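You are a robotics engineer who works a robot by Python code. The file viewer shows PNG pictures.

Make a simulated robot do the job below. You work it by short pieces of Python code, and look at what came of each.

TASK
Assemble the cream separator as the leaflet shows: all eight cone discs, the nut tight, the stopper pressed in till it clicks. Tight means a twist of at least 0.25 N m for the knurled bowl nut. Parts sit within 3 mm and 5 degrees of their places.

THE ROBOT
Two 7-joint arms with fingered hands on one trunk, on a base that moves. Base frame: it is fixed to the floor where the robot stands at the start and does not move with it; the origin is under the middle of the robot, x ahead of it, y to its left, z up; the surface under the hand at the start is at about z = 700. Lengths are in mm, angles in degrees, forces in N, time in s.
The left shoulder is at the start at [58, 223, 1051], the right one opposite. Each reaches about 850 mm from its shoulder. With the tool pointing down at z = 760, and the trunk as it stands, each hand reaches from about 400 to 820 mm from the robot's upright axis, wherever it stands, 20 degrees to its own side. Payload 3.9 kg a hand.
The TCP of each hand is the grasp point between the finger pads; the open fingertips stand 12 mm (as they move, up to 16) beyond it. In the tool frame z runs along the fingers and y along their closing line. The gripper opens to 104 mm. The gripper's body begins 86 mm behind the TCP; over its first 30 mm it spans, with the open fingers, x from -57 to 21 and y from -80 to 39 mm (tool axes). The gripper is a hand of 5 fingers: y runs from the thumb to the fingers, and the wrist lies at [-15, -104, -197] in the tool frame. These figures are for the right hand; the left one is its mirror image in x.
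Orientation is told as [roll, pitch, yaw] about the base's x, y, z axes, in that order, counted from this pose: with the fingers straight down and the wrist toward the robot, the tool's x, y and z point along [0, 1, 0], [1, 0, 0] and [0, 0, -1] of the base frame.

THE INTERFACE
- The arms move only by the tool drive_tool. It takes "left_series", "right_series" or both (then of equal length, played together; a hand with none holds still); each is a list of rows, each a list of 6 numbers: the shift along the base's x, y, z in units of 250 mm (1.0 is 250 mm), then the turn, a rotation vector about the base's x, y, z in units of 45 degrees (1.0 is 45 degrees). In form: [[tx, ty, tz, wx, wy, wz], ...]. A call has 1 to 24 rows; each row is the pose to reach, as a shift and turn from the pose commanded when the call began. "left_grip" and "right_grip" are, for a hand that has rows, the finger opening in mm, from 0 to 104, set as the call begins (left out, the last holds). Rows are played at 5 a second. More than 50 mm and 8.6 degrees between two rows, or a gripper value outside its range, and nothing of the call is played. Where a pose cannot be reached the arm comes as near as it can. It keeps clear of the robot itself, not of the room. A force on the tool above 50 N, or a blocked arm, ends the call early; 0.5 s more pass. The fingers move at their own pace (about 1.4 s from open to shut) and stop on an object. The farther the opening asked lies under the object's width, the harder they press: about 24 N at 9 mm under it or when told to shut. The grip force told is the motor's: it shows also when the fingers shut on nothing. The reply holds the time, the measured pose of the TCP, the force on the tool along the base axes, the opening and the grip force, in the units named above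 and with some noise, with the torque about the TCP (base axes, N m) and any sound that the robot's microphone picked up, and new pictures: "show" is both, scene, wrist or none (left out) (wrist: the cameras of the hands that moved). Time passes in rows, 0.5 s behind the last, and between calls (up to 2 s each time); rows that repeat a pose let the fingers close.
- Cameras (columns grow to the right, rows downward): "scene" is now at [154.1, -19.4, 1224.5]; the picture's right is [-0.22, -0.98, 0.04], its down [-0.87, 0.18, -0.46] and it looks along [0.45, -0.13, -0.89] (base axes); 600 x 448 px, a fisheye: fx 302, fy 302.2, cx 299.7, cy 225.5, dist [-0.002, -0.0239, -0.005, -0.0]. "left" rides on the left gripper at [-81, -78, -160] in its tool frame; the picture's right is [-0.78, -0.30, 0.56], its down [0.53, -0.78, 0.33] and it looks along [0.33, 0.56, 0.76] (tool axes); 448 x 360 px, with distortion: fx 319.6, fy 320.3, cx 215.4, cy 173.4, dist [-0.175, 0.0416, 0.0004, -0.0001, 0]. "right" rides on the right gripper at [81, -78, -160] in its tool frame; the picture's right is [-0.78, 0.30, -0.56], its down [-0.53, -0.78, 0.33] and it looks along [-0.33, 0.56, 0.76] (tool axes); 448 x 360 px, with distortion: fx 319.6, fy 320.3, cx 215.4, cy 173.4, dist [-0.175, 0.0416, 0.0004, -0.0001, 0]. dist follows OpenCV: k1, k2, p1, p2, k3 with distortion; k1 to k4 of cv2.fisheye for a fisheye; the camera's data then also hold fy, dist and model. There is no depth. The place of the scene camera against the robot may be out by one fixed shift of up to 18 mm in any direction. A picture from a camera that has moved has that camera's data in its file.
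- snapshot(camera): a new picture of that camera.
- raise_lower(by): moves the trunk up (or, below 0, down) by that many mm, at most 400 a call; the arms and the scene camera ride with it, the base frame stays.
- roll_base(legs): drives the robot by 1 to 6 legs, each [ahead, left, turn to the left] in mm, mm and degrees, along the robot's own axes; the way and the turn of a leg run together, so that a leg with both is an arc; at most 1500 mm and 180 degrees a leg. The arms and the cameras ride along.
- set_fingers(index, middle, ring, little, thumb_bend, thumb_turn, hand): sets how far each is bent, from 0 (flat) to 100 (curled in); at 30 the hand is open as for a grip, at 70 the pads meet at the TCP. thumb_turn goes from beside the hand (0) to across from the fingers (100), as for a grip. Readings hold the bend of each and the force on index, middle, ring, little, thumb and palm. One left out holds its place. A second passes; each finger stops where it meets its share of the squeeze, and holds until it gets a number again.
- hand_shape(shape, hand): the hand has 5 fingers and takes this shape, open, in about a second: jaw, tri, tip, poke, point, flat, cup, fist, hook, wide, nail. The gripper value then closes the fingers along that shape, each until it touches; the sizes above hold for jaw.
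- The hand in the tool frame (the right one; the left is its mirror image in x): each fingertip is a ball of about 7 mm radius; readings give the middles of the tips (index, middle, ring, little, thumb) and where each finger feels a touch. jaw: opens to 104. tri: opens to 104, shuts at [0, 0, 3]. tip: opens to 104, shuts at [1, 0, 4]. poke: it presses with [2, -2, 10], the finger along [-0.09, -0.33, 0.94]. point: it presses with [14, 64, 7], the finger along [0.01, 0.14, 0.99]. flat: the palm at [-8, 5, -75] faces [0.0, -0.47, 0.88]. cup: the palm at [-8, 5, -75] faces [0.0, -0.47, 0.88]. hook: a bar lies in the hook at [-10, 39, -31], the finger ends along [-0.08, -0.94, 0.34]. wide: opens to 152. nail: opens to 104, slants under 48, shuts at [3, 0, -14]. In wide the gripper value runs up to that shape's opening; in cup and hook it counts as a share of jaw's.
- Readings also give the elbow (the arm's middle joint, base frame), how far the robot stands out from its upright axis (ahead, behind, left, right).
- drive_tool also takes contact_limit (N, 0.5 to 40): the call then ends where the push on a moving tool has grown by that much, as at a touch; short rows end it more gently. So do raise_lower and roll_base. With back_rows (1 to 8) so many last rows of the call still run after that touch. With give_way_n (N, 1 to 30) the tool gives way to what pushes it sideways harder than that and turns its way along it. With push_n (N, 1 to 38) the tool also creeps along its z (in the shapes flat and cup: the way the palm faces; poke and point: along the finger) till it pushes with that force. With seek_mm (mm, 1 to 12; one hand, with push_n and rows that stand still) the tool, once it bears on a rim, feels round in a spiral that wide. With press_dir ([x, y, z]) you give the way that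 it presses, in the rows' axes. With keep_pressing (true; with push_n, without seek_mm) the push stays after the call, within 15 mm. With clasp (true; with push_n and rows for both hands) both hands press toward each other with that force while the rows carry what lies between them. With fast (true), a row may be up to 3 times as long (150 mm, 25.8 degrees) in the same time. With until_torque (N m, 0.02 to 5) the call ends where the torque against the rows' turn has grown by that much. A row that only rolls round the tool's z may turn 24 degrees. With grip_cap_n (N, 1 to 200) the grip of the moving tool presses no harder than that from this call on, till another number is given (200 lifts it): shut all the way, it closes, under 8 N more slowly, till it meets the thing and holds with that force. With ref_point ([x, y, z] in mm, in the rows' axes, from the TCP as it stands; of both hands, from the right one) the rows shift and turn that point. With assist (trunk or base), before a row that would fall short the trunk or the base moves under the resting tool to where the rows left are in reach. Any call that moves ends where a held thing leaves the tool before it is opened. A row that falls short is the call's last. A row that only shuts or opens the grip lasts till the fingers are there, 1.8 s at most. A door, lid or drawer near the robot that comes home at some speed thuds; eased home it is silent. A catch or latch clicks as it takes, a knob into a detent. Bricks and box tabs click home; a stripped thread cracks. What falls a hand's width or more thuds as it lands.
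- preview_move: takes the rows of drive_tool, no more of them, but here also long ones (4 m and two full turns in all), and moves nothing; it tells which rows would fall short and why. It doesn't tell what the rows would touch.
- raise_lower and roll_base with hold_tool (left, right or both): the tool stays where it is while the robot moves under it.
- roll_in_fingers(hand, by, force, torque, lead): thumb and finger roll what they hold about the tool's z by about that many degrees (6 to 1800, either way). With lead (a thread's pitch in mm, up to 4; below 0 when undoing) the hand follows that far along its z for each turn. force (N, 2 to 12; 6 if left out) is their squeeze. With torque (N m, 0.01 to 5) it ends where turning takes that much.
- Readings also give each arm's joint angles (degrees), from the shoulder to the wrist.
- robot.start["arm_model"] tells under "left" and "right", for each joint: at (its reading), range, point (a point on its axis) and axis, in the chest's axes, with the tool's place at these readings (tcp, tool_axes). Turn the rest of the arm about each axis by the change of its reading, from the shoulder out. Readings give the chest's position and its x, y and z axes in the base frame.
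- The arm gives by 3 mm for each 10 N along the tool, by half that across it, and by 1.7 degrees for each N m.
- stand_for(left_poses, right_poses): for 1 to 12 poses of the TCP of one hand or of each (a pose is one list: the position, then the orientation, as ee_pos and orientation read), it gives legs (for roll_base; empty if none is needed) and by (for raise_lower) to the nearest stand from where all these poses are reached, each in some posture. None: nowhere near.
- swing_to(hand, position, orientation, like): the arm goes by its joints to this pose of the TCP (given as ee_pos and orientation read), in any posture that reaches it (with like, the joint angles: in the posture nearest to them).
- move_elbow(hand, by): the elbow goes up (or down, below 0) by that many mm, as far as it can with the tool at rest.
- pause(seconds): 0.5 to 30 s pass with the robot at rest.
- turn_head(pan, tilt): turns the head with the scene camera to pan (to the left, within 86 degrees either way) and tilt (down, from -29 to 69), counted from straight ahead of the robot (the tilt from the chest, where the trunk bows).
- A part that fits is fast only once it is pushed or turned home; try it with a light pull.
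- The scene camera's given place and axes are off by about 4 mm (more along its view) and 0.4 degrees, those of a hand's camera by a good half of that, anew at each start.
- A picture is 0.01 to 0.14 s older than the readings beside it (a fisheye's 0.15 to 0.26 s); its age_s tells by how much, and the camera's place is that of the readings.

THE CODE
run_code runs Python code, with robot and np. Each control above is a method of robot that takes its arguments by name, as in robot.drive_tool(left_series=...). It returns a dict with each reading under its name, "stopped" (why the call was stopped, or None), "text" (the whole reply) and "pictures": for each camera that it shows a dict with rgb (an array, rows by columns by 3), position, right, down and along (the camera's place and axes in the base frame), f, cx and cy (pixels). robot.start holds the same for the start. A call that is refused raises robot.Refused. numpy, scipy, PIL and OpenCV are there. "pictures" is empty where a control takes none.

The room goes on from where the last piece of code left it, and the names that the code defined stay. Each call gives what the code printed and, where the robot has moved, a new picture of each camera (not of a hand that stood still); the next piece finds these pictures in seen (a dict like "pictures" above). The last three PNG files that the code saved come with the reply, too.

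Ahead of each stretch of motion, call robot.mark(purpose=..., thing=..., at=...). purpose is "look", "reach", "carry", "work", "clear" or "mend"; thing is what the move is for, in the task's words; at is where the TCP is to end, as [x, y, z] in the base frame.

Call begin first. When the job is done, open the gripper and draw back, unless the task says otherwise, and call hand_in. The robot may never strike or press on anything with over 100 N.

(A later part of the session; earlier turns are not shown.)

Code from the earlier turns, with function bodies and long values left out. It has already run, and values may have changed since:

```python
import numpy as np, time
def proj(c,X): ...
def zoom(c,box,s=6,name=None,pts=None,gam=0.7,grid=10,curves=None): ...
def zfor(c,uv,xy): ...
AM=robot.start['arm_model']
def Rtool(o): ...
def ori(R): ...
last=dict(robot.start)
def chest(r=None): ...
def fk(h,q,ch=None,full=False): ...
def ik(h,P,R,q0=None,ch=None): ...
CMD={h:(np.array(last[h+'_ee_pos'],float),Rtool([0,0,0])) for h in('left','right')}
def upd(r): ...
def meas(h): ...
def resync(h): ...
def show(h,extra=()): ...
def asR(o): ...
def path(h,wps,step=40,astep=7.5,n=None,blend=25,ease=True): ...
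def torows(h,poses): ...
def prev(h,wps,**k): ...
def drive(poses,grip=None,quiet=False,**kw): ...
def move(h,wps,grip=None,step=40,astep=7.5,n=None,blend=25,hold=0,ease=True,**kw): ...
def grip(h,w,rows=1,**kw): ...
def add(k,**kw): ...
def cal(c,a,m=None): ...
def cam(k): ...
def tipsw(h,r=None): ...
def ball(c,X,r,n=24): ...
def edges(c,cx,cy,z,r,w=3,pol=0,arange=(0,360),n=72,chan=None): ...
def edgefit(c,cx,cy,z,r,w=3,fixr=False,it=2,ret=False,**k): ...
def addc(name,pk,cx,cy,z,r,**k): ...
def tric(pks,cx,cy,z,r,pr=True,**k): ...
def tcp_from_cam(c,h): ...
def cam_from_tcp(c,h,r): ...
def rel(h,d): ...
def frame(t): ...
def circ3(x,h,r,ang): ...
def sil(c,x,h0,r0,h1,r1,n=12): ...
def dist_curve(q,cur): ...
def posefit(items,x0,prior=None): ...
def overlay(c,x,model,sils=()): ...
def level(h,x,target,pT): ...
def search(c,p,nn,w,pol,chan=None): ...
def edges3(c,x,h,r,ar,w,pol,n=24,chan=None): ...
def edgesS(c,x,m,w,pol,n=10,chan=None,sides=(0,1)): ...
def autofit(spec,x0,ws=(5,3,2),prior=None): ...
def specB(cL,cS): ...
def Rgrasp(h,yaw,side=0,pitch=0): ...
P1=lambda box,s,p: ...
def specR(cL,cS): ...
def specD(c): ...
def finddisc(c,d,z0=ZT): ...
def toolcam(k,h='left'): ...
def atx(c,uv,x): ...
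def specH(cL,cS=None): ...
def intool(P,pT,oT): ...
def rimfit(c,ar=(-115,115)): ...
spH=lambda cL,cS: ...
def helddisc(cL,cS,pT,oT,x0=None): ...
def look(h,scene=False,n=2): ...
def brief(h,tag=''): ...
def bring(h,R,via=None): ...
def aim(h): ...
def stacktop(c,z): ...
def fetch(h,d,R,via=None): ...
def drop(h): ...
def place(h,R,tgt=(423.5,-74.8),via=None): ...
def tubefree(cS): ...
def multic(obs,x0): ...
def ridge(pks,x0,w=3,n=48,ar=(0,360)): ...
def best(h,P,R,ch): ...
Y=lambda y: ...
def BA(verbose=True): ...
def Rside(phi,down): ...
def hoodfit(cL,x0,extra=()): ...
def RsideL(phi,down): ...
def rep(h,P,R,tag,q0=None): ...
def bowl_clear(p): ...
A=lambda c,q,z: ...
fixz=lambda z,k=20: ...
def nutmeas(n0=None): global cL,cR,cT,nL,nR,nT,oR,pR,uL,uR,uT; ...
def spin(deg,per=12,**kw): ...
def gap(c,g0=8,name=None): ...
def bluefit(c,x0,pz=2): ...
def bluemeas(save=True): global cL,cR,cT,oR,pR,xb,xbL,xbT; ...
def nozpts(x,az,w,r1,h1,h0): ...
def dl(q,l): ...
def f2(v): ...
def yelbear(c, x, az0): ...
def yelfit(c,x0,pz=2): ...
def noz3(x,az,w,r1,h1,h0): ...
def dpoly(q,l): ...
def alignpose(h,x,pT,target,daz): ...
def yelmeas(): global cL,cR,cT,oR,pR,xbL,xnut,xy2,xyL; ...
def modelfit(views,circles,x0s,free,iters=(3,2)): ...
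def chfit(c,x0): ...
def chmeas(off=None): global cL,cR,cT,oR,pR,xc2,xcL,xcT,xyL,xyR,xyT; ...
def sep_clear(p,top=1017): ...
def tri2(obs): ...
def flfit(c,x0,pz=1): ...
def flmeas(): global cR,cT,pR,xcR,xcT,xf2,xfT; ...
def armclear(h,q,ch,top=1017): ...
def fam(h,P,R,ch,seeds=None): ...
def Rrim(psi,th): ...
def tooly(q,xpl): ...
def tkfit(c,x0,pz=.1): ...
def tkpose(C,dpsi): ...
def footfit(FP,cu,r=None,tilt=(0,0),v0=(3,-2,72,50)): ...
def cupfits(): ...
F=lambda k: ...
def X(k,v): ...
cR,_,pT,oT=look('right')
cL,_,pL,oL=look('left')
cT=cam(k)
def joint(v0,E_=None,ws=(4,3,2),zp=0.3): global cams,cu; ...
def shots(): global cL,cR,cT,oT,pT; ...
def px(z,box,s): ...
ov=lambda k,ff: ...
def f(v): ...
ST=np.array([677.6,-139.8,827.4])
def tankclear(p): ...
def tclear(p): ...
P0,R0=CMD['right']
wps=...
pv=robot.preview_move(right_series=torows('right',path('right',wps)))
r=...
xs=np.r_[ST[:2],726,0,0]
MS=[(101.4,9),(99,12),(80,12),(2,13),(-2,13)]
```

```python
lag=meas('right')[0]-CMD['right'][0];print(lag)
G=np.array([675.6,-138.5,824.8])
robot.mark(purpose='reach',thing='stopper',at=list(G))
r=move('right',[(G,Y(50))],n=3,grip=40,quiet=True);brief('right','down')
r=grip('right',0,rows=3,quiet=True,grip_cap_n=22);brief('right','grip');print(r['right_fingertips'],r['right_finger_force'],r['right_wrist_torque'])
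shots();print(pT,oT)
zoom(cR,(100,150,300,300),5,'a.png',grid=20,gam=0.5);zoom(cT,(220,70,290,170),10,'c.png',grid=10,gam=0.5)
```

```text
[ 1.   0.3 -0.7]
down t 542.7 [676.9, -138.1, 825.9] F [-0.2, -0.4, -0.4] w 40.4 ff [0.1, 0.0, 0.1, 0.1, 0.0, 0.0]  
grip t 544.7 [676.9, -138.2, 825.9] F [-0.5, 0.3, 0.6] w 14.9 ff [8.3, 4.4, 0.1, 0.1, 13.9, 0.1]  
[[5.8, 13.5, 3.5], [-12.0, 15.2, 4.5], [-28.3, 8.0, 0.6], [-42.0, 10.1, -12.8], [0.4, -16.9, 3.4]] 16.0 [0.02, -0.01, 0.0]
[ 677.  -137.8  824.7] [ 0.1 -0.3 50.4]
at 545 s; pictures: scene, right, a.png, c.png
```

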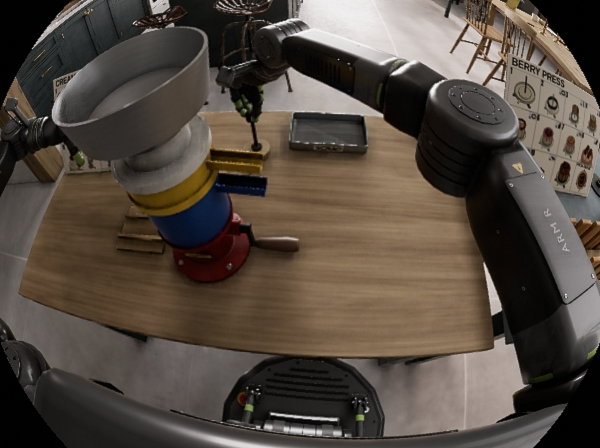

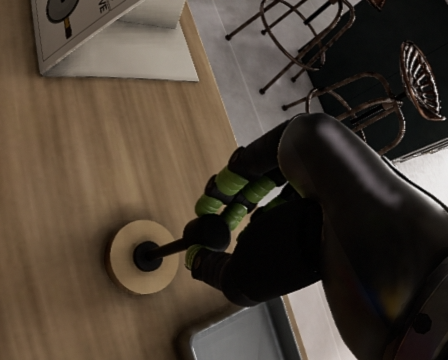

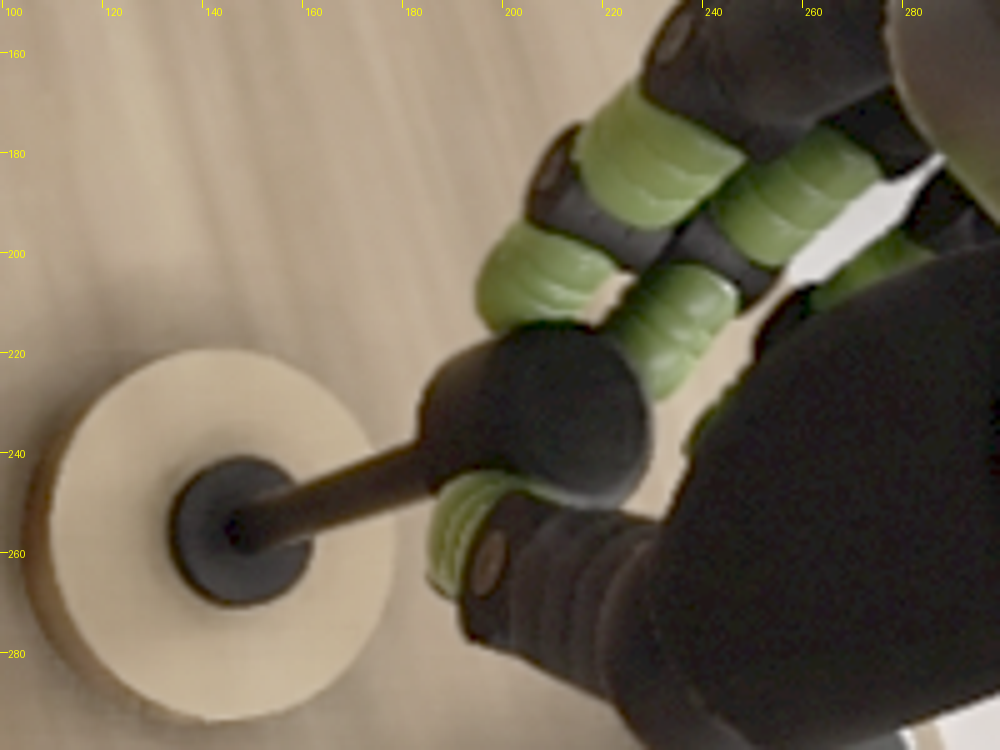

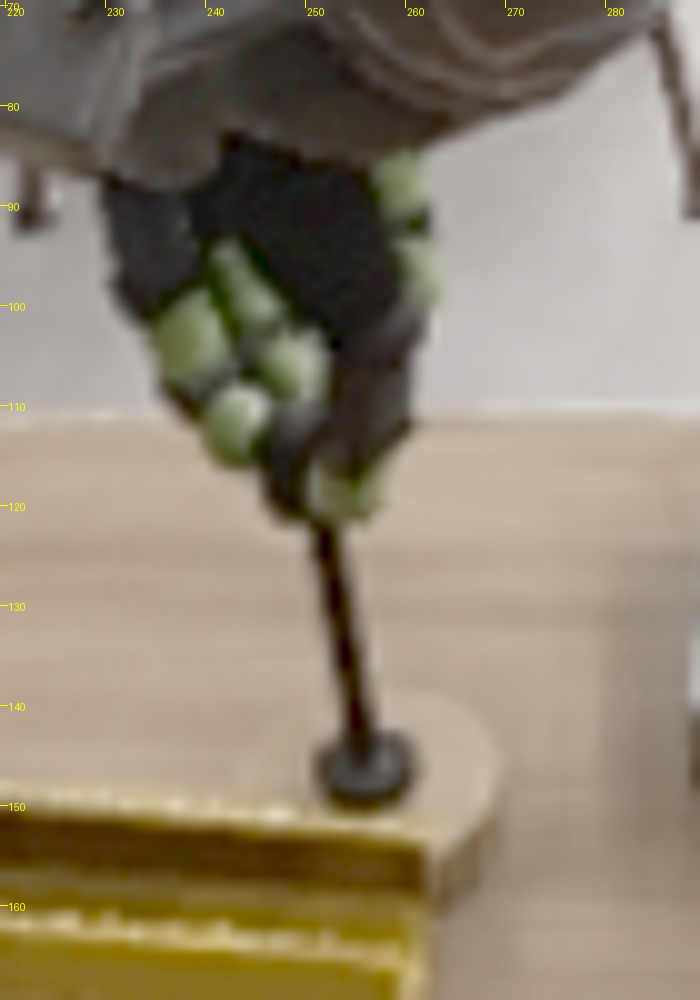

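```python
q0=np.array(last['right_joint angles'],float)
AX=np.array([425.9,-90.8])
for yaw in (50,70,90):
    for z in (1124,1150,1200,1245):
        rep('right',np.r_[AX,z],Y(yaw),'yaw %d z %d'%(yaw,z),q0)
for yaw in (60,80):
    for th in (20,30):
        rep('right',np.r_[AX+[-20,-60],1232],Rrim(yaw,th)[0],'lean %d yaw %d'%(th,yaw),q0)
print(AM['right']['range'])
print(robot.stand_for(right_poses=[[*AX,1245,0,0,70],[*AX,1120,0,0,70]]))
```

```text
yaw 50 z 1124 err 0.0 margin 15 [133.4  -7.8 -76.9  74.5  97.4 -76.2  40.5] elbow [ 357. -470. 1234.] wrist [ 370. -180. 1321.]
yaw 50 z 1150 err 0.0 margin 14 [135.1  -9.1 -74.5  69.8  98.5 -79.1  37.7] elbow [ 350. -464. 1242.] wrist [ 370. -180. 1347.]
yaw 50 z 1200 err 0.0 margin 11 [140.7 -11.7 -73.3  58.8 103.7 -82.6  31.3] elbow [ 327. -449. 1264.] wrist [ 370. -180. 1397.]
yaw 50 z 1245 err 0.0 margin 7 [145.6 -15.9 -71.4  45.2 106.4 -87.2  24.1] elbow [ 302. -426. 1279.] wrist [ 370. -180. 1442.]
yaw 70 z 1124 err 0.0 margin 16 [128.7  -7.  -73.8  71.2 104.4 -73.8  16.6] elbow [ 371. -475. 1214.] wrist [ 404. -194. 1321.]
yaw 70 z 1150 err 0.0 margin 15 [131.3  -8.3 -72.4  66.4 106.6 -76.2  14.3] elbow [ 362. -468. 1226.] wrist [ 404. -194. 1347.]
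yaw 70 z 1200 err 0.0 margin 11 [136.7 -11.6 -70.   54.8 110.4 -81.3   8.9] elbow [ 341. -450. 1248.] wrist [ 404. -194. 1397.]
yaw 70 z 1245 err 0.0 margin 6 [141.6 -16.8 -66.   40.  110.9 -87.7   2.4] elbow [ 315. -422. 1264.] wrist [ 404. -194. 1442.]
yaw 90 z 1124 err 0.0 margin 14 [125.3  -9.1 -70.9  63.4 113.5 -76.7  -8.7] elbow [ 378. -464. 1196.] wrist [ 441. -195. 1321.]
yaw 90 z 1150 err 0.0 margin 12 [128.2 -10.7 -69.6  58.1 115.4 -79.5 -10.6] elbow [ 368. -455. 1210.] wrist [ 441. -195. 1347.]
yaw 90 z 1200 err 0.0 margin 8 [134.3 -14.9 -67.   44.8 118.4 -85.7 -15.5] elbow [ 343. -432. 1235.] wrist [ 441. -195. 1397.]
yaw 90 z 1245 err 0.0 margin 0 [141.6 -22.8 -62.8  23.7 118.6 -94.1 -23.6] elbow [ 305. -391. 1256.] wrist [ 441. -195. 1442.]
lean 20 yaw 60 err 0.0 margin 31 [131.6   8.3 -62.1  90.4  92.  -71.   36.9] elbow [ 364. -564. 1233.] wrist [ 336. -302. 1382.]
lean 30 yaw 60 err 0.0 margin 35 [127.   12.  -60.4 100.3  81.1 -64.8  44.3] elbow [ 375. -586. 1210.] wrist [ 324. -322. 1351.]
lean 20 yaw 80 err 0.0 margin 30 [124.7   7.3 -57.3  83.5 104.9 -69.2  10.8] elbow [ 384. -559. 1200.] wrist [ 392. -316. 1382.]
lean 30 yaw 80 err 0.0 margin 34 [118.9  11.3 -55.1  92.7  98.6 -60.   15. ] elbow [ 395. -583. 1170.] wrist [ 388. -340. 1351.]
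[[-66.0, 170.0], [-23.0, 147.0], [-147.0, 147.0], [2.0, 144.0], [-164.0, 164.0], [-115.0, 115.0], [-172.0, 172.0]]
{'stopped': None, 'text': 'legs: [[75.0, 75.0, 0.0]]\nby: 100.0', 'legs': [[75.0, 75.0, 0.0]], 'by': 100.0, 'pictures': {}}
at 548 s; pictures: scene
```

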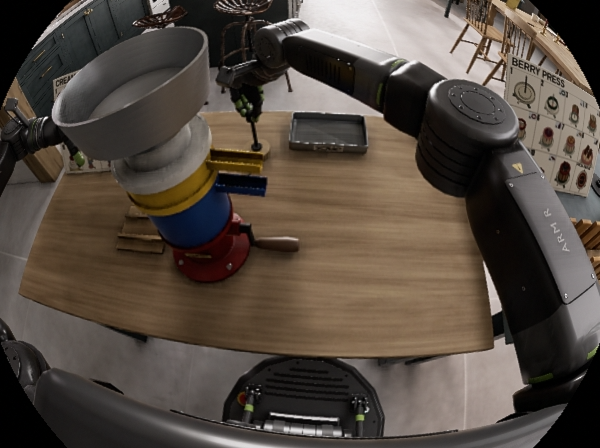

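```python
cR_ref=cR;pT_ref=pT.copy();oT_ref=oT.copy()
P0,R0=CMD['right']
robot.mark(purpose='carry',thing='stopper',at=[float(AX[0]),float(AX[1]),1190.])
r=drive({'right':[(P0+[0,0,d],R0) for d in (5,14,26,42)]},quiet=True);brief('right','lift');print(r['right_fingertips'],r['right_finger_force'])
shots();print(pT,oT)
zoom(cR,(80,190,250,310),6,'a.png',grid=20,gam=0.5);zoom(cT,(220,70,290,170),10,'c.png',grid=10,gam=0.5)
```

```text
lift t 548.9 [676.9, -136.4, 867.2] F [-0.2, 0.9, 0.2] w 14.4 ff [8.3, 4.2, 0.0, 0.0, 13.4, 0.1]  
[[7.0, 12.9, 3.8], [-11.1, 14.7, 4.3], [-26.3, 7.5, 0.5], [-42.0, 10.1, -12.8], [-0.8, -18.1, 3.4]] 15.8
[ 677.  -136.   865.8] [ 0.1 -0.3 50.4]
at 550 s; pictures: scene, right, a.png, c.png
```

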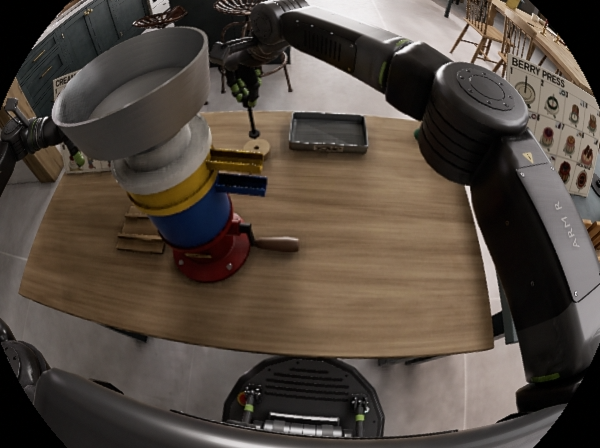

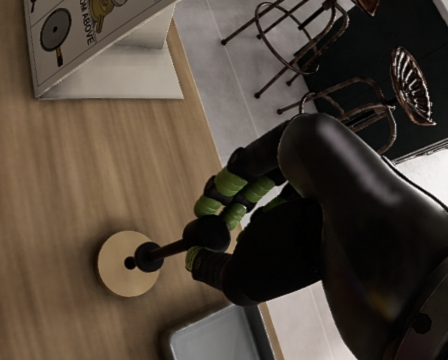

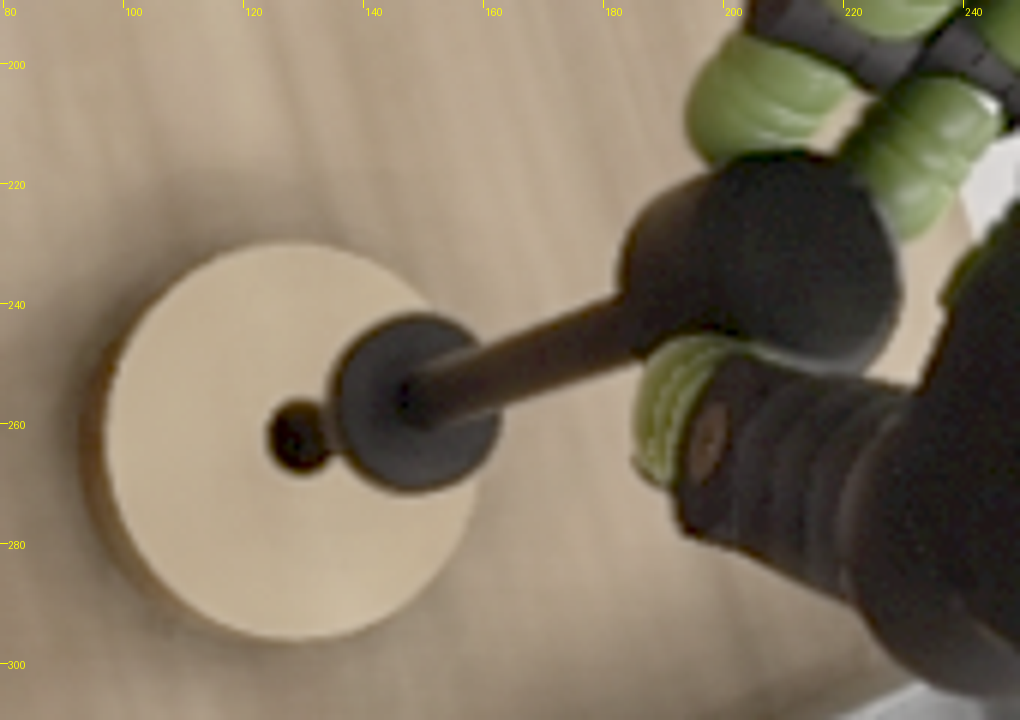

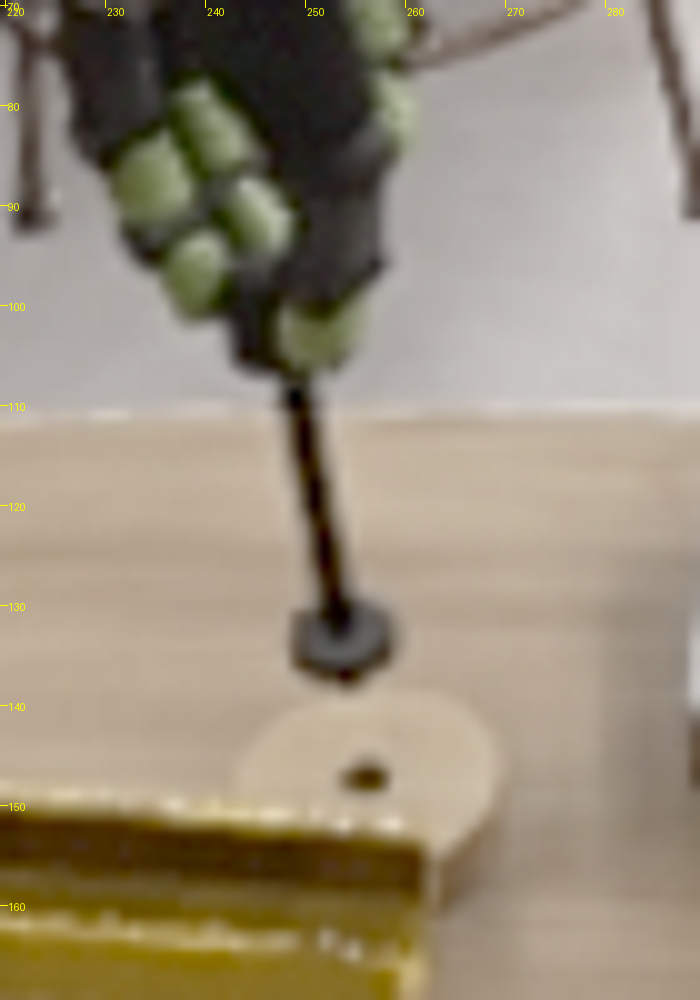

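```python
xt,yt=Y(55)[:,0],Y(55)[:,1]
Rf=Y(55)
PH=np.r_[AX,1178]+2.2*xt+1.6*yt
wps=[(np.array([672,-172,940.]),Y(50)),(np.array([600,-232,1100.]),Y(55)),(np.array([522,-205,1243.]),Y(55)),(np.array([462,-142,1243.]),Y(55)),(np.r_[PH[:2]+[4,-6],1205],Rf),(PH,Rf)]
ps=path('right',wps,38,7.5,None,22,True);print(len(ps))
HP2={'cam':([81,-78,-160],32),'tip':([-2,-2,114],6),'collar':([-2,-2,101],13)}
for p,R in ps: print(p.round(0),{k:int(tclear(p+R@np.array(o,float))-rr) for k,(o,rr) in HP2.items()})
pv=robot.preview_move(right_series=torows('right',ps));print(pv['text'][:400])
```

```text
18
[ 675. -146.  883.] {'cam': 33, 'tip': 179, 'collar': 171}
[ 673. -161.  916.] {'cam': 34, 'tip': 181, 'collar': 174}
[ 667. -175.  948.] {'cam': 33, 'tip': 179, 'collar': 172}
[ 654. -187.  980.] {'cam': 40, 'tip': 171, 'collar': 164}
[ 640. -199. 1011.] {'cam': 59, 'tip': 164, 'collar': 157}
[ 626. -210. 1042.] {'cam': 85, 'tip': 157, 'collar': 150}
[ 612. -222. 1074.] {'cam': 114, 'tip': 152, 'collar': 145}
[ 597. -229. 1105.] {'cam': 143, 'tip': 142, 'collar': 131}
[ 580. -225. 1136.] {'cam': 168, 'tip': 118, 'collar': 109}
[ 563. -219. 1167.] {'cam': 196, 'tip': 97, 'collar': 88}
[ 546. -213. 1199.] {'cam': 225, 'tip': 76, 'collar': 67}
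[ 529. -207. 1229.] {'cam': 254, 'tip': 58, 'collar': 54}
[ 507. -189. 1243.] {'cam': 266, 'tip': 37, 'collar': 38}
[ 482. -163. 1243.] {'cam': 265, 'tip': 17, 'collar': 23}
[ 459. -137. 1237.] {'cam': 259, 'tip': 27, 'collar': 29}
[ 442. -112. 1219.] {'cam': 241, 'tip': 53, 'collar': 48}
[ 428.  -93. 1195.] {'cam': 217, 'tip': 67, 'collar': 70}
[ 425.  -88. 1178.] {'cam': 200, 'tip': 58, 'collar': 60}
every row is in reach
right fingertips at the last pose, as now bent (base frame): [[428.0, -74.0, 1174.0], [443.0, -82.0, 1175.0], [452.0, -97.0, 1178.0], [465.0, -104.0, 1190.0], [415.0, -103.0, 1175.0]]
at 552 s; pictures: scene
```

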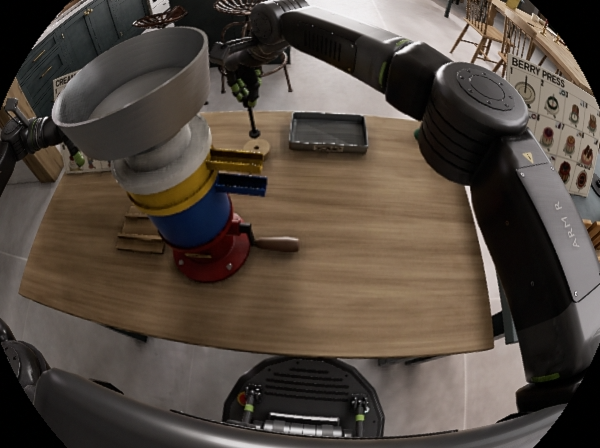

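```python
wps=[(np.array([672,-172,940.]),Y(50)),(np.array([600,-232,1100.]),Y(55)),(np.array([522,-205,1250.]),Y(55)),(np.array([460,-139,1250.]),Y(55)),(np.r_[PH[:2]+[3,-5],1207],Rf),(PH,Rf)]
ps=path('right',wps,37,7.5,None,22,True)
pv=robot.preview_move(right_series=torows('right',ps));print(pv['text'][:60])
if 'every row is in reach' in pv['text']:
    r=drive({'right':ps},quiet=True);brief('right','over');print(r['stopped'],r['right_elbow'],r['right_joint angles'],r['chest position'],r['right_finger_force'])
    shots();print(pT,oT,CMD['right'][0])
    zoom(cR,(0,100,300,360),3,'a.png',grid=20,gam=0.7);zoom(cR,(100,220,180,290),12,'b.png',grid=10,gam=0.7);zoom(cT,(40,0,230,200),5,'c.png',grid=20)
```

```text
every row is in reach
right fingertips at the last pose, as 
over t 557.7 [426.4, -87.4, 1177.9] F [0.0, 0.2, -0.3] w 14.8 ff [10.9, 4.7, 0.0, 0.1, 13.8, 0.1]  
None [314.0, -464.3, 1274.1] [144.1, -9.2, -83.3, 62.7, 115.0, -73.3, 25.7] [53.4, -313.5, 1056.4] 15.3
[ 425.6  -85.3 1177.8] [-0.  -0.2 55.4] [ 425.   -88.2 1178. ]
at 558 s; pictures: scene, right, a.png, b.png, c.png
```

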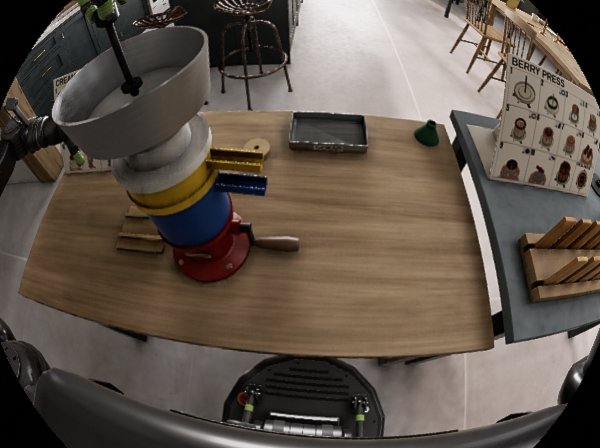

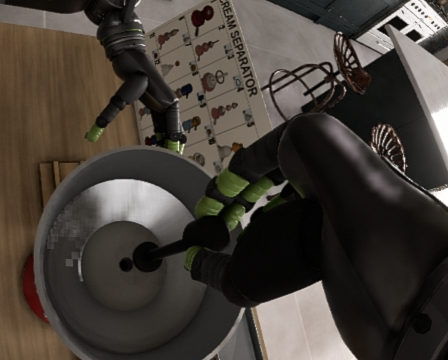

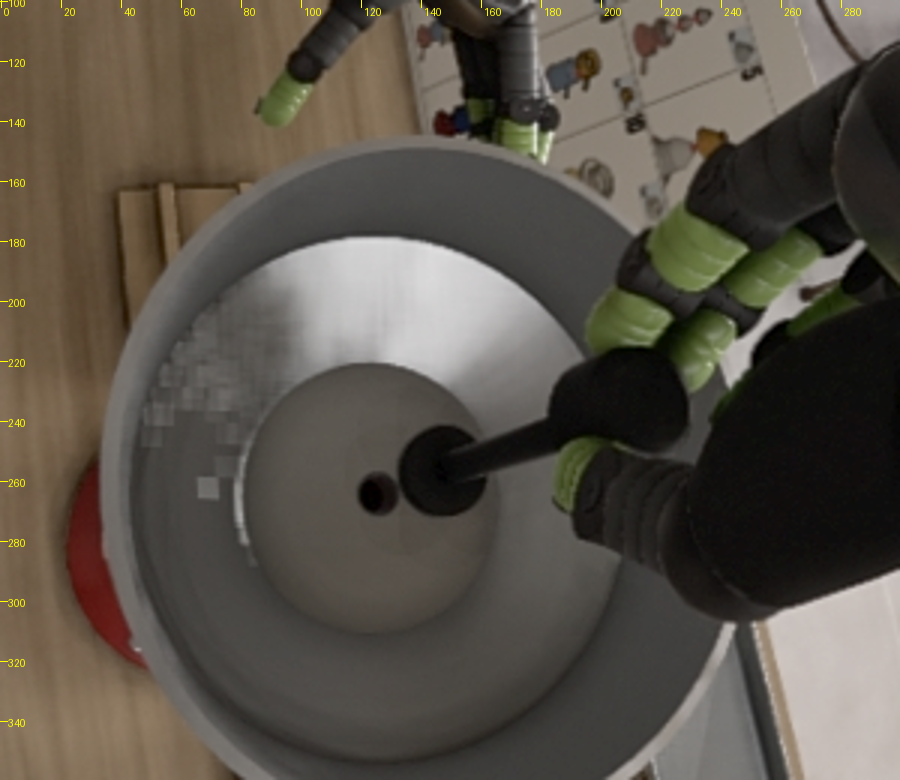

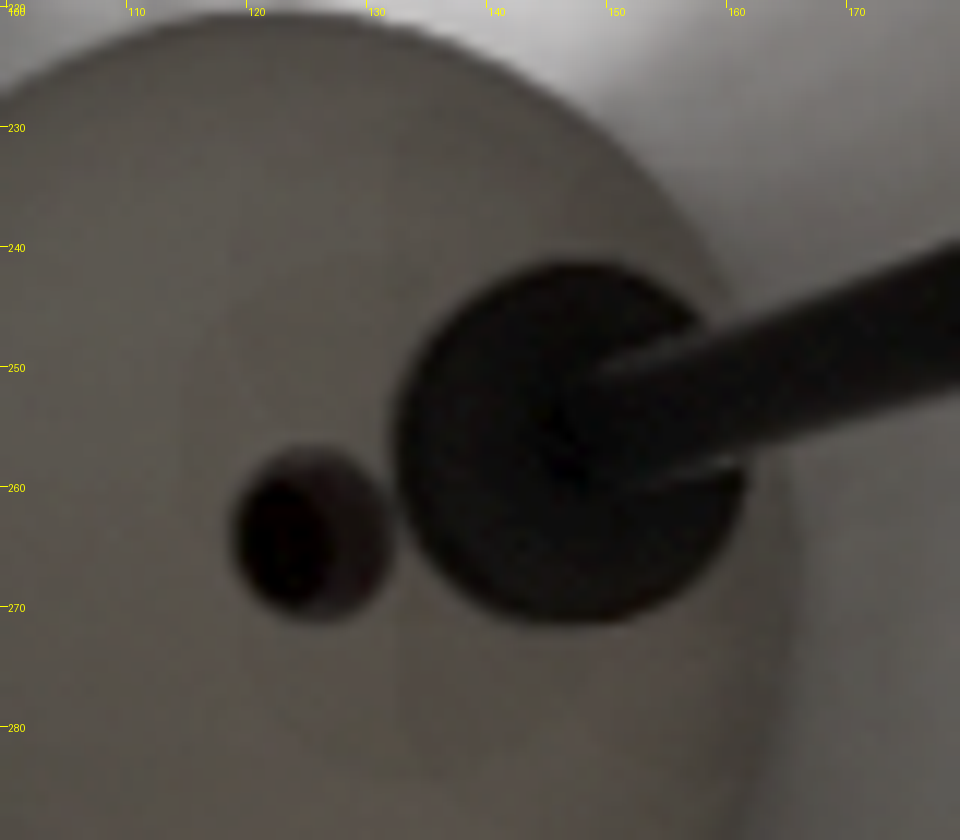

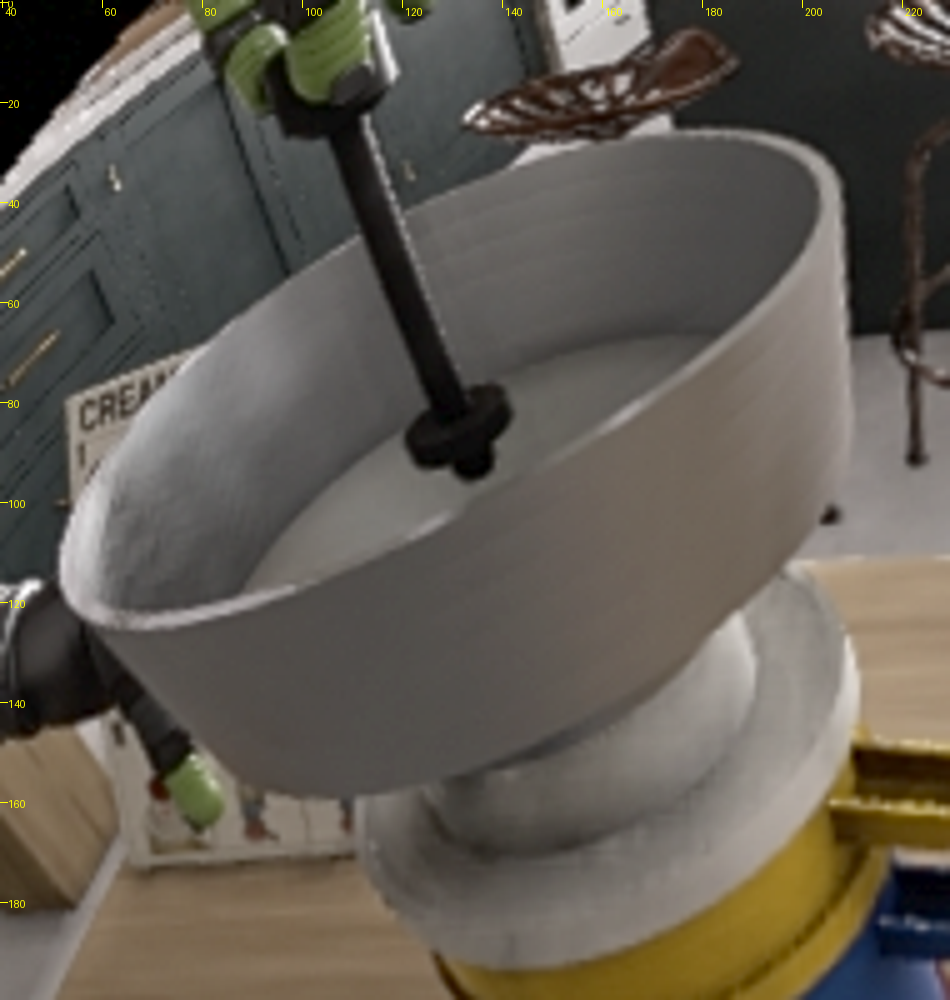

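```python
xt_,e,_=autofit([(cR,('c',96.9,93.2),(-180,180),0),(cR,('c',39.1,82.6),(-180,180),0),(cR,('c',14.8,44.5),(-180,180),0),(cR,('c',14.4,6.5),(-180,180),0)],np.r_[AX,1007.4,0,0],ws=(4,2,2),prior=lambda x:[(x[2]-1007.4)*.3,x[3]*.3,x[4]*.3]);print('tank in R',xt_,e)
hole=A(cR,(125.2,263.5),xt_[2]+14.4);print('hole',hole)
# reference: collar in the holder
refc=A(cR_ref,(147.4,255.3),726);print('ref collar',refc,refc-pT_ref)
zc=pT[2]+(726-pT_ref[2])
col=A(cR,(146.9,256.0),zc);print('collar',col,col-pT)
kn_ref=A(cR_ref,(213.2,232.0),828);kn=A(cR,(212.6,232.0),pT[2]+828-pT_ref[2]);print('knob',kn_ref,kn)
xT_,e,_=autofit([(cT,('c',96.9,93.2),(-180,180),0),(cT,('c',40.4,85.1),(-75,-40),0),(cT,('c',40.4,85.1),(40,70),0)],np.r_[AX,1007.4,0,0],ws=(3,2),prior=lambda x:[(x[2]-1007.4)*.3,x[3]*1,x[4]*1]);print('tank in T',xT_,e)
print('tri collar',tri2([(cR,(146.9,256.0)),(cT,(130.8,84.4))]))
ax=np.array([np.r_[xT_[:2],z] for z in np.arange(1060,1180,4)])
zoom(cT,(90,0,160,110),9,'c.png',grid=10,gam=0.5,curves=[proj(cT,ax)]+overlay(cT,np.r_[xT_[:2],zc,0,0],[(2,12.3),(-2,12.3),(-14,5)]))
zoom(cR,(100,200,240,290),7,'b.png',grid=10,gam=0.5,pts=[(125.2,263.5),(146.9,256.0),(212.6,232.0)],curves=overlay(cR,np.r_[col,0,0],[(2,12.3),(-2,12.3),(102,12.3),(84,12.3)])+overlay(cR,xt_,[(14.4,6.5),(14.8,44.5)]))
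zoom(cR_ref,(100,200,240,290),7,'a.png',grid=10,gam=0.5,pts=[(147.4,255.3),(213.2,232.0)],curves=overlay(cR_ref,np.r_[refc,0,0],[(2,12.3),(-2,12.3),(102,12.3),(84,12.3)]))
```

```text
tank in R [ 426.9  -89.4 1007.    -0.1   -0.1] 0.711502733799563
hole [ 426.3  -88.7 1021.4]
ref collar [ 677.8 -140.   726. ] [  0.8  -2.1 -98.7]
collar [ 426.   -88.1 1079.1] [  0.5  -2.8 -98.7]
knob [ 677.8 -139.2  828. ] [ 426.   -86.5 1181.1]
tank in T [ 426.2  -91.6 1008.    -0.2    0. ] 0.343361599008992
tri collar (array([ 427.7,  -88.2, 1076.1]), array([ 0.5,  0.3, -0.5,  0.5]))
at 558 s; pictures: c.png, b.png, a.png
```

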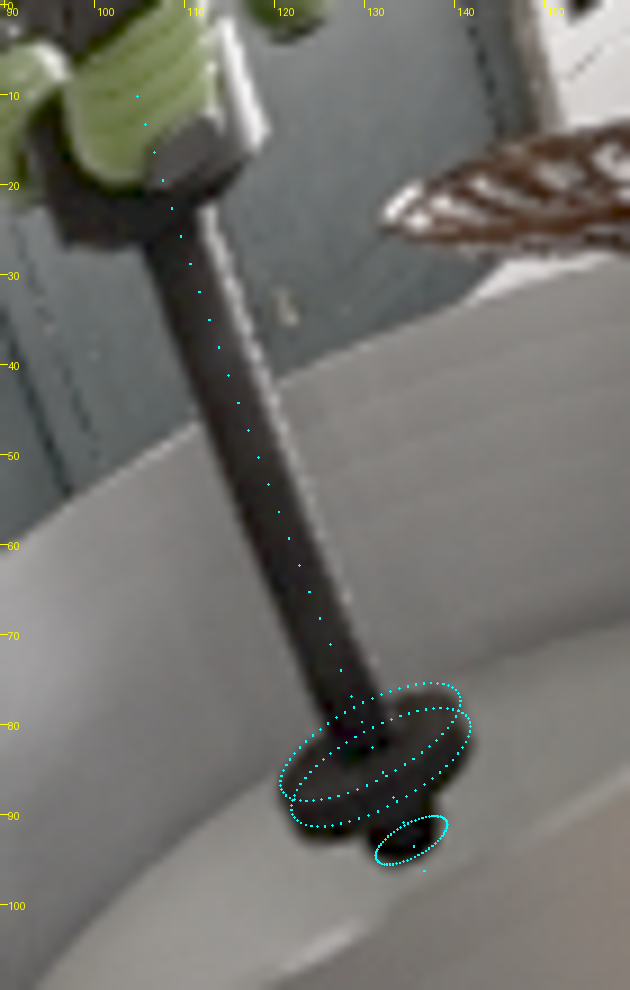

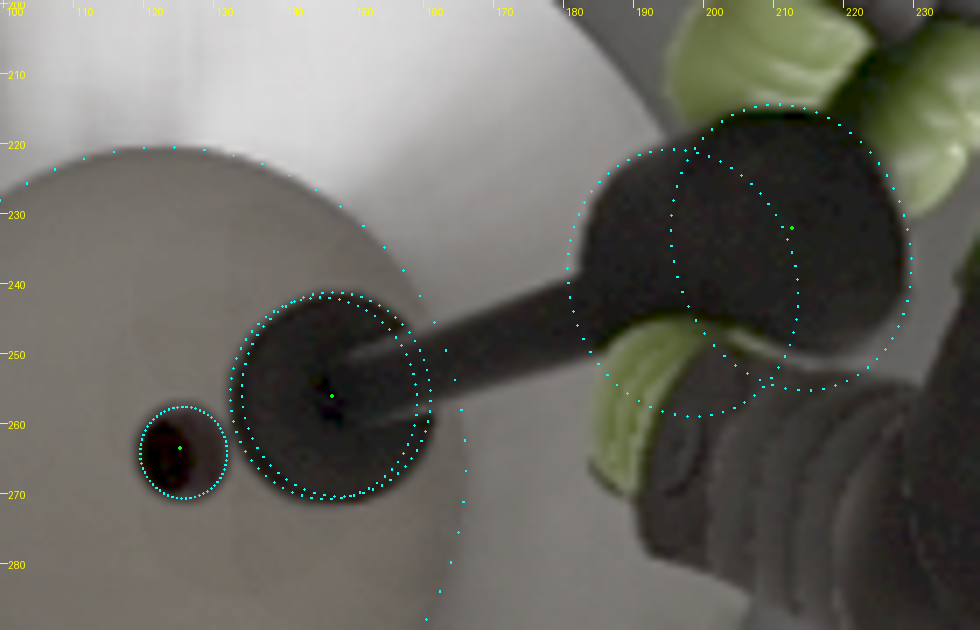

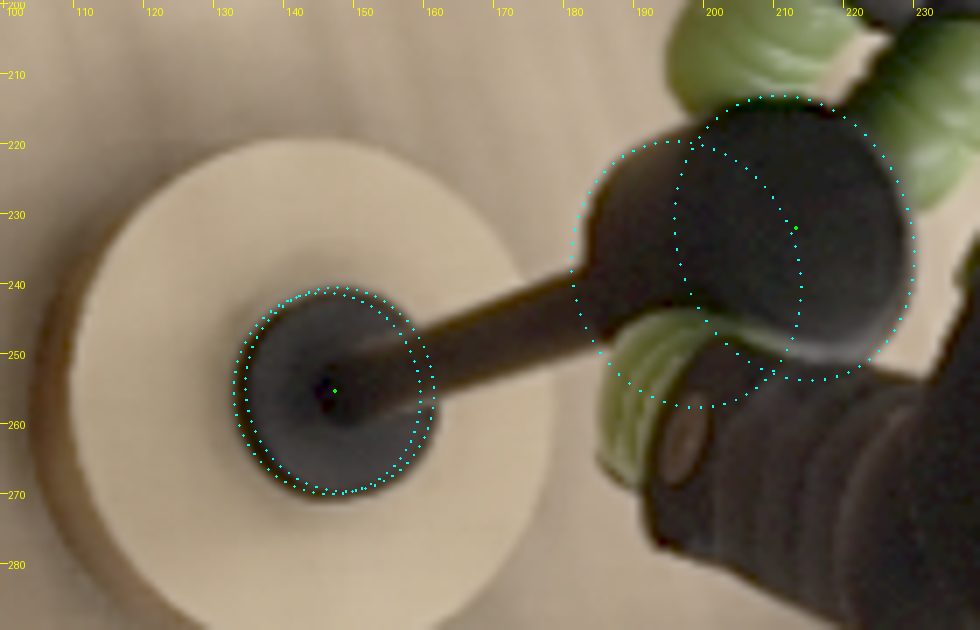

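```python
P0,R0=CMD['right'];z0=meas('right')[0][2]
P1=P0+[0.4,-0.6,0]
robot.mark(purpose='carry',thing='stopper',at=list(P1+[0,0,-54]))
r=drive({'right':[(P1+[0,0,-d],R0) for d in (10,25,36)]},quiet=True);brief('right','near')
cR,_,pT,oT=look('right');print(pT,oT)
xt_,e,_=autofit([(cR,('c',96.9,93.2),(-180,180),0),(cR,('c',39.1,82.6),(-180,180),0),(cR,('c',14.8,44.5),(-180,180),0)],xt_,ws=(4,2,2),prior=lambda x:[(x[2]-1007.4)*.3,x[3]*.3,x[4]*.3]);print('tank in R',xt_,e)
xc_,e,_=autofit([(cR,('c',0,12.5),(-180,180),0)],np.r_[A(cR,(146.9,256.0),pT[2]-98.7),0,0],ws=(2,1.5),prior=fixz(pT[2]-98.7,20));print('collar',xc_,e)
zoom(cR,(80,190,240,310),6,'b.png',grid=10,gam=0.5,curves=overlay(cR,xc_,[(0,12.5)])+overlay(cR,xt_,[(14.4,6.5),(14.8,44.5)]))
```

```text
near t 559.6 [425.4, -87.3, 1143.2] F [0.1, -0.7, -0.4] w 14.8 ff [10.8, 4.6, 0.1, 0.0, 13.8, 0.0]  
[ 426.1  -87.8 1142.7] [-0.  -0.2 55.5]
tank in R [ 428.1  -91.3 1008.4   -0.2   -0.2] 0.7457310197067452
collar [ 425.7  -91.5 1044.    -0.    -0. ] 0.7016476777923475
at 560 s; pictures: scene, right, b.png
```

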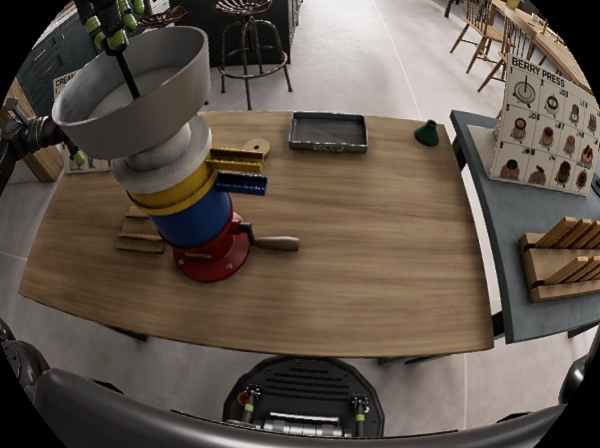

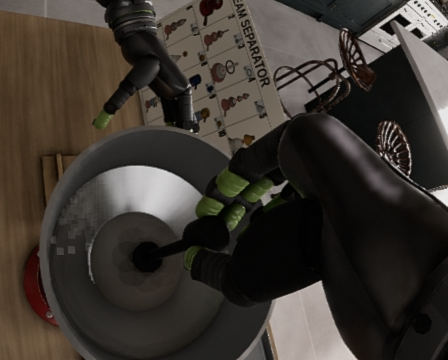

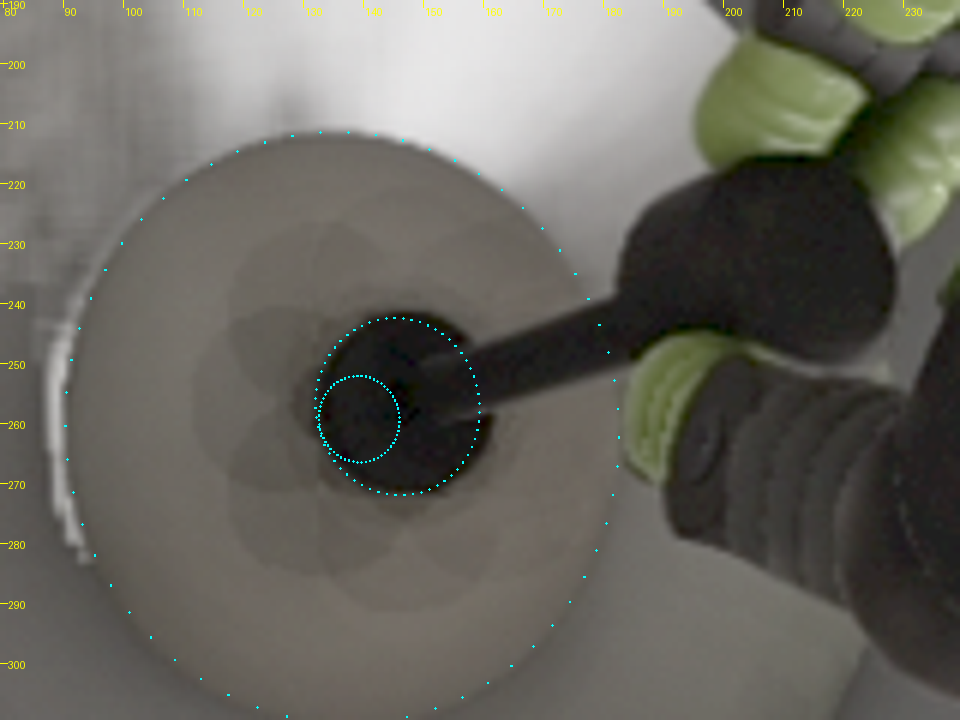

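```python
P0,R0=CMD['right']
P1=P0+[0.6,0.1,0]
robot.mark(purpose='work',thing='stopper',at=list(P1+[0,0,-20]))
r=drive({'right':[(P1+[0,0,-d],R0) for d in (3,6,8.5,11,13.5,16,18.5,21,23)]},quiet=True,contact_limit=4);brief('right','in');print(r['stopped'],r['right_wrist_torque'])
print([l for l in r['text'].split('\n') if 'sound' in l or 'click' in l or 'heard' in l], [k for k in r if 'sound' in k or 'mic' in k or 'hear' in k])
cR,_,pT,oT=look('right');print(pT,oT)
xt_,e,_=autofit([(cR,('c',96.9,93.2),(-180,180),0),(cR,('c',39.1,82.6),(-180,180),0),(cR,('c',14.8,44.5),(-180,180),0)],xt_,ws=(4,2,2),prior=lambda x:[(x[2]-1007.4)*.3,x[3]*.3,x[4]*.3]);print('tank in R',xt_,e)
zoom(cR,(80,190,240,310),6,'b.png',grid=10,gam=0.5,curves=overlay(cR,xt_,[(14.4+3,12.5),(14.8,44.5)]))
```

```text
in t 562.2 [425.0, -88.4, 1125.4] F [-0.5, 1.7, 0.8] w 14.3 ff [16.1, 7.0, 0.1, 0.0, 19.5, 0.0] stopped in row 9 (right hand): the force on the tool changed by as much as was asked; the commanded pose now lies on the row's line, as far along as the tool got 
stopped in row 9 (right hand): the force on the tool changed by as much as was asked; the commanded pose now lies on the row's line, as far along as the tool got [0.01, 0.01, 0.01]
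['heard: snap'] ['heard']
[ 424.3  -86.9 1125.2] [-0.1 -0.1 55.6]
tank in R [ 427.7  -90.  1006.5   -0.2   -0.1] 0.715368922051272
at 562 s; pictures: scene, right, b.png
```

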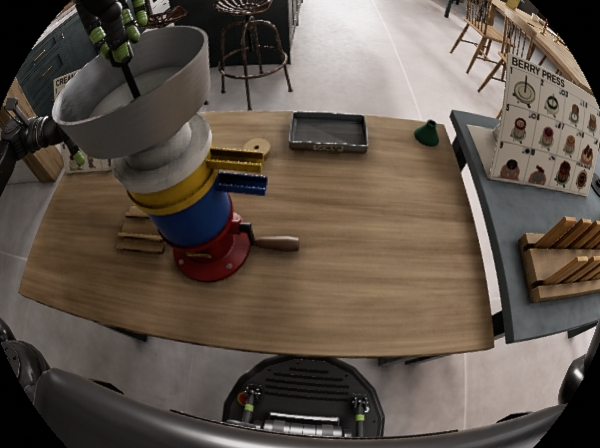

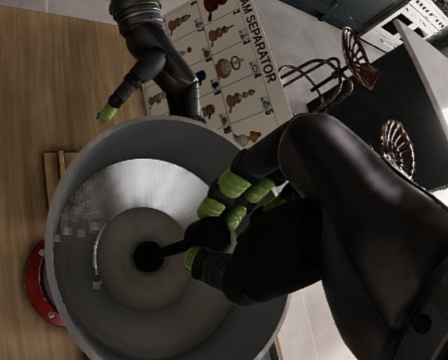

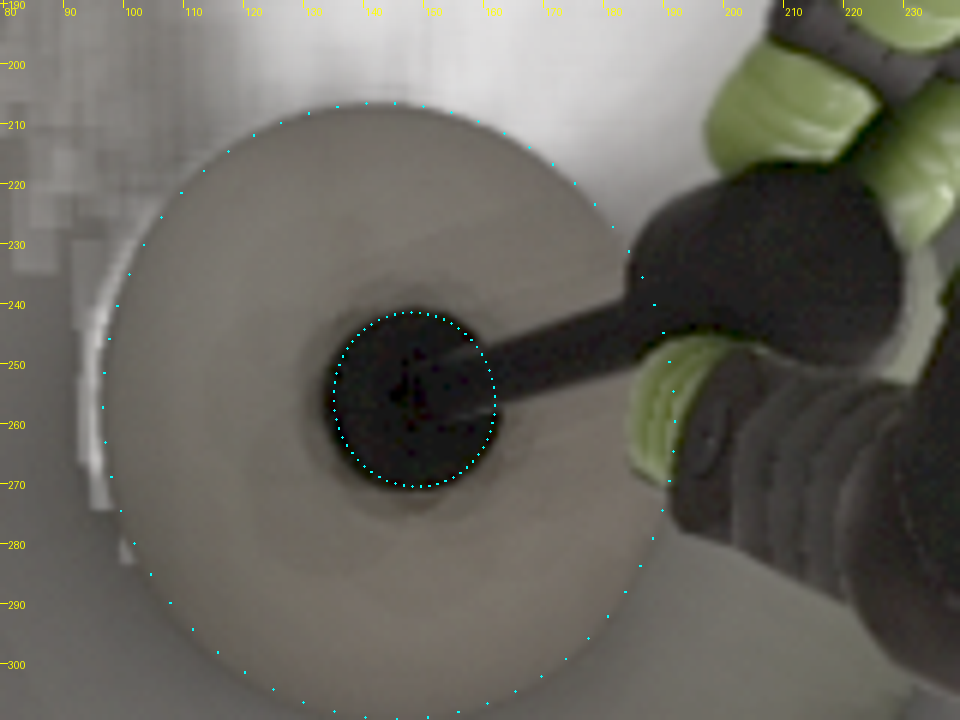

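```python
P0,R0=CMD['right'];print(P0)
robot.mark(purpose='work',thing='stopper',at=list(P0+[0,0,-2]))
r=drive({'right':[(P0+[0.3,0,-d],R0) for d in (1.5,3,4.2,5.2,6)]},quiet=True,contact_limit=8);brief('right','press');print(r.get('heard'))
P1,R1=CMD['right'];print(P1)
cR,_,pT,oT=look('right');print(pT,oT)
zoom(cR,(80,190,240,310),6,'b.png',grid=10,gam=0.5)
```

```text
[ 425.   -88.4 1125.4]
press t 564.3 [425.5, -87.0, 1126.5] F [-1.5, -1.2, 2.4] w 13.7 ff [14.3, 7.1, 0.0, 0.0, 19.8, 0.0] stopped in row 5 (right hand): the force on the tool changed by as much as was asked; the commanded pose now lies on the row's line, as far along as the tool got 
None
[ 425.5  -87.  1126.5]
[ 424.7  -86.8 1125.3] [-0.1 -0.1 55.5]
at 565 s; pictures: scene, b.png
```

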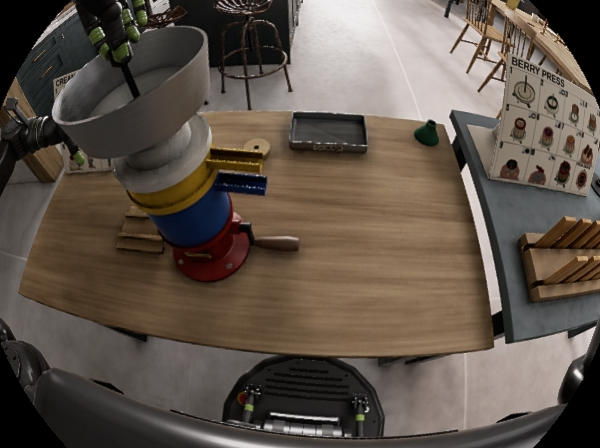

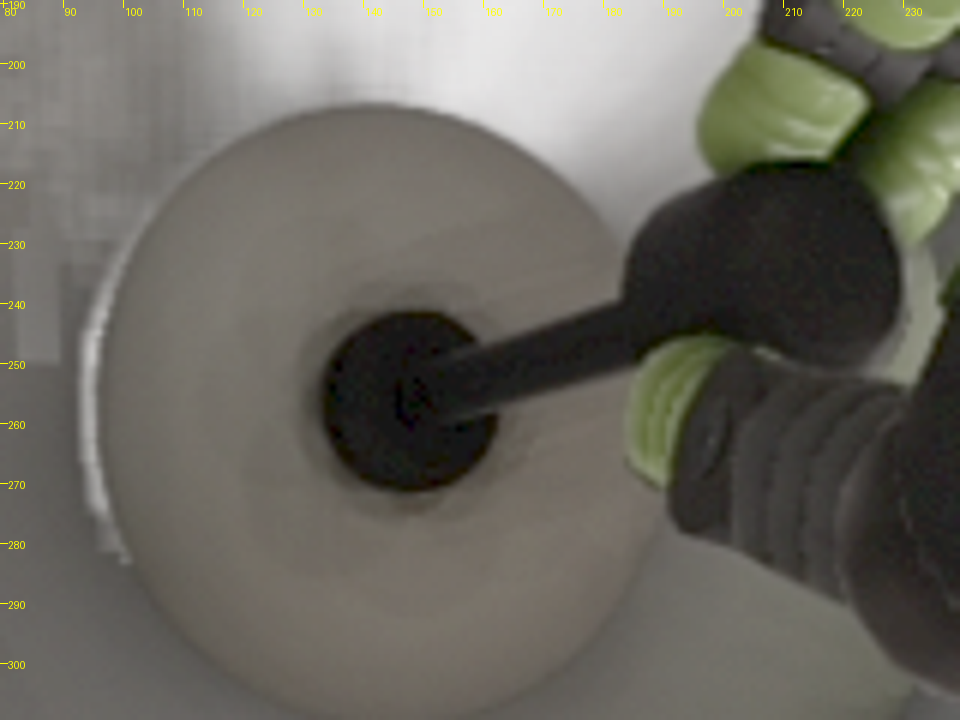

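```python
P0,R0=CMD['right']
robot.mark(purpose='work',thing='stopper',at=list(P0+[0,0,2]))
r=drive({'right':[(P0+[0,0,d],R0) for d in (0.8,1.5,2.0,2.0,2.0,2.0)]},quiet=True);brief('right','pull');print(r.get('heard'),[ (k,r[k]) for k in r if 'mean' in k])
cR,_,pT,oT=look('right');cL,_,_,_=look('left');print(pT,oT)
zoom(cR,(80,190,240,310),6,'b.png',grid=10,gam=0.5);zoom(cL,(340,90,448,270),6,'a.png',grid=20)
```

```text
pull t 566.2 [426.3, -88.6, 1125.8] F [-2.1, 0.2, 0.4] w 13.6 ff [8.6, 4.5, 0.0, 0.1, 13.7, 0.1]  
None [('left_mean force', [0.01, 0.16, 0.04]), ('right_mean force', [-1.24, 0.12, 0.64])]
[ 425.7  -86.  1125.4] [ 0.  -0.1 55.4]
at 567 s; pictures: scene, b.png, a.png
```

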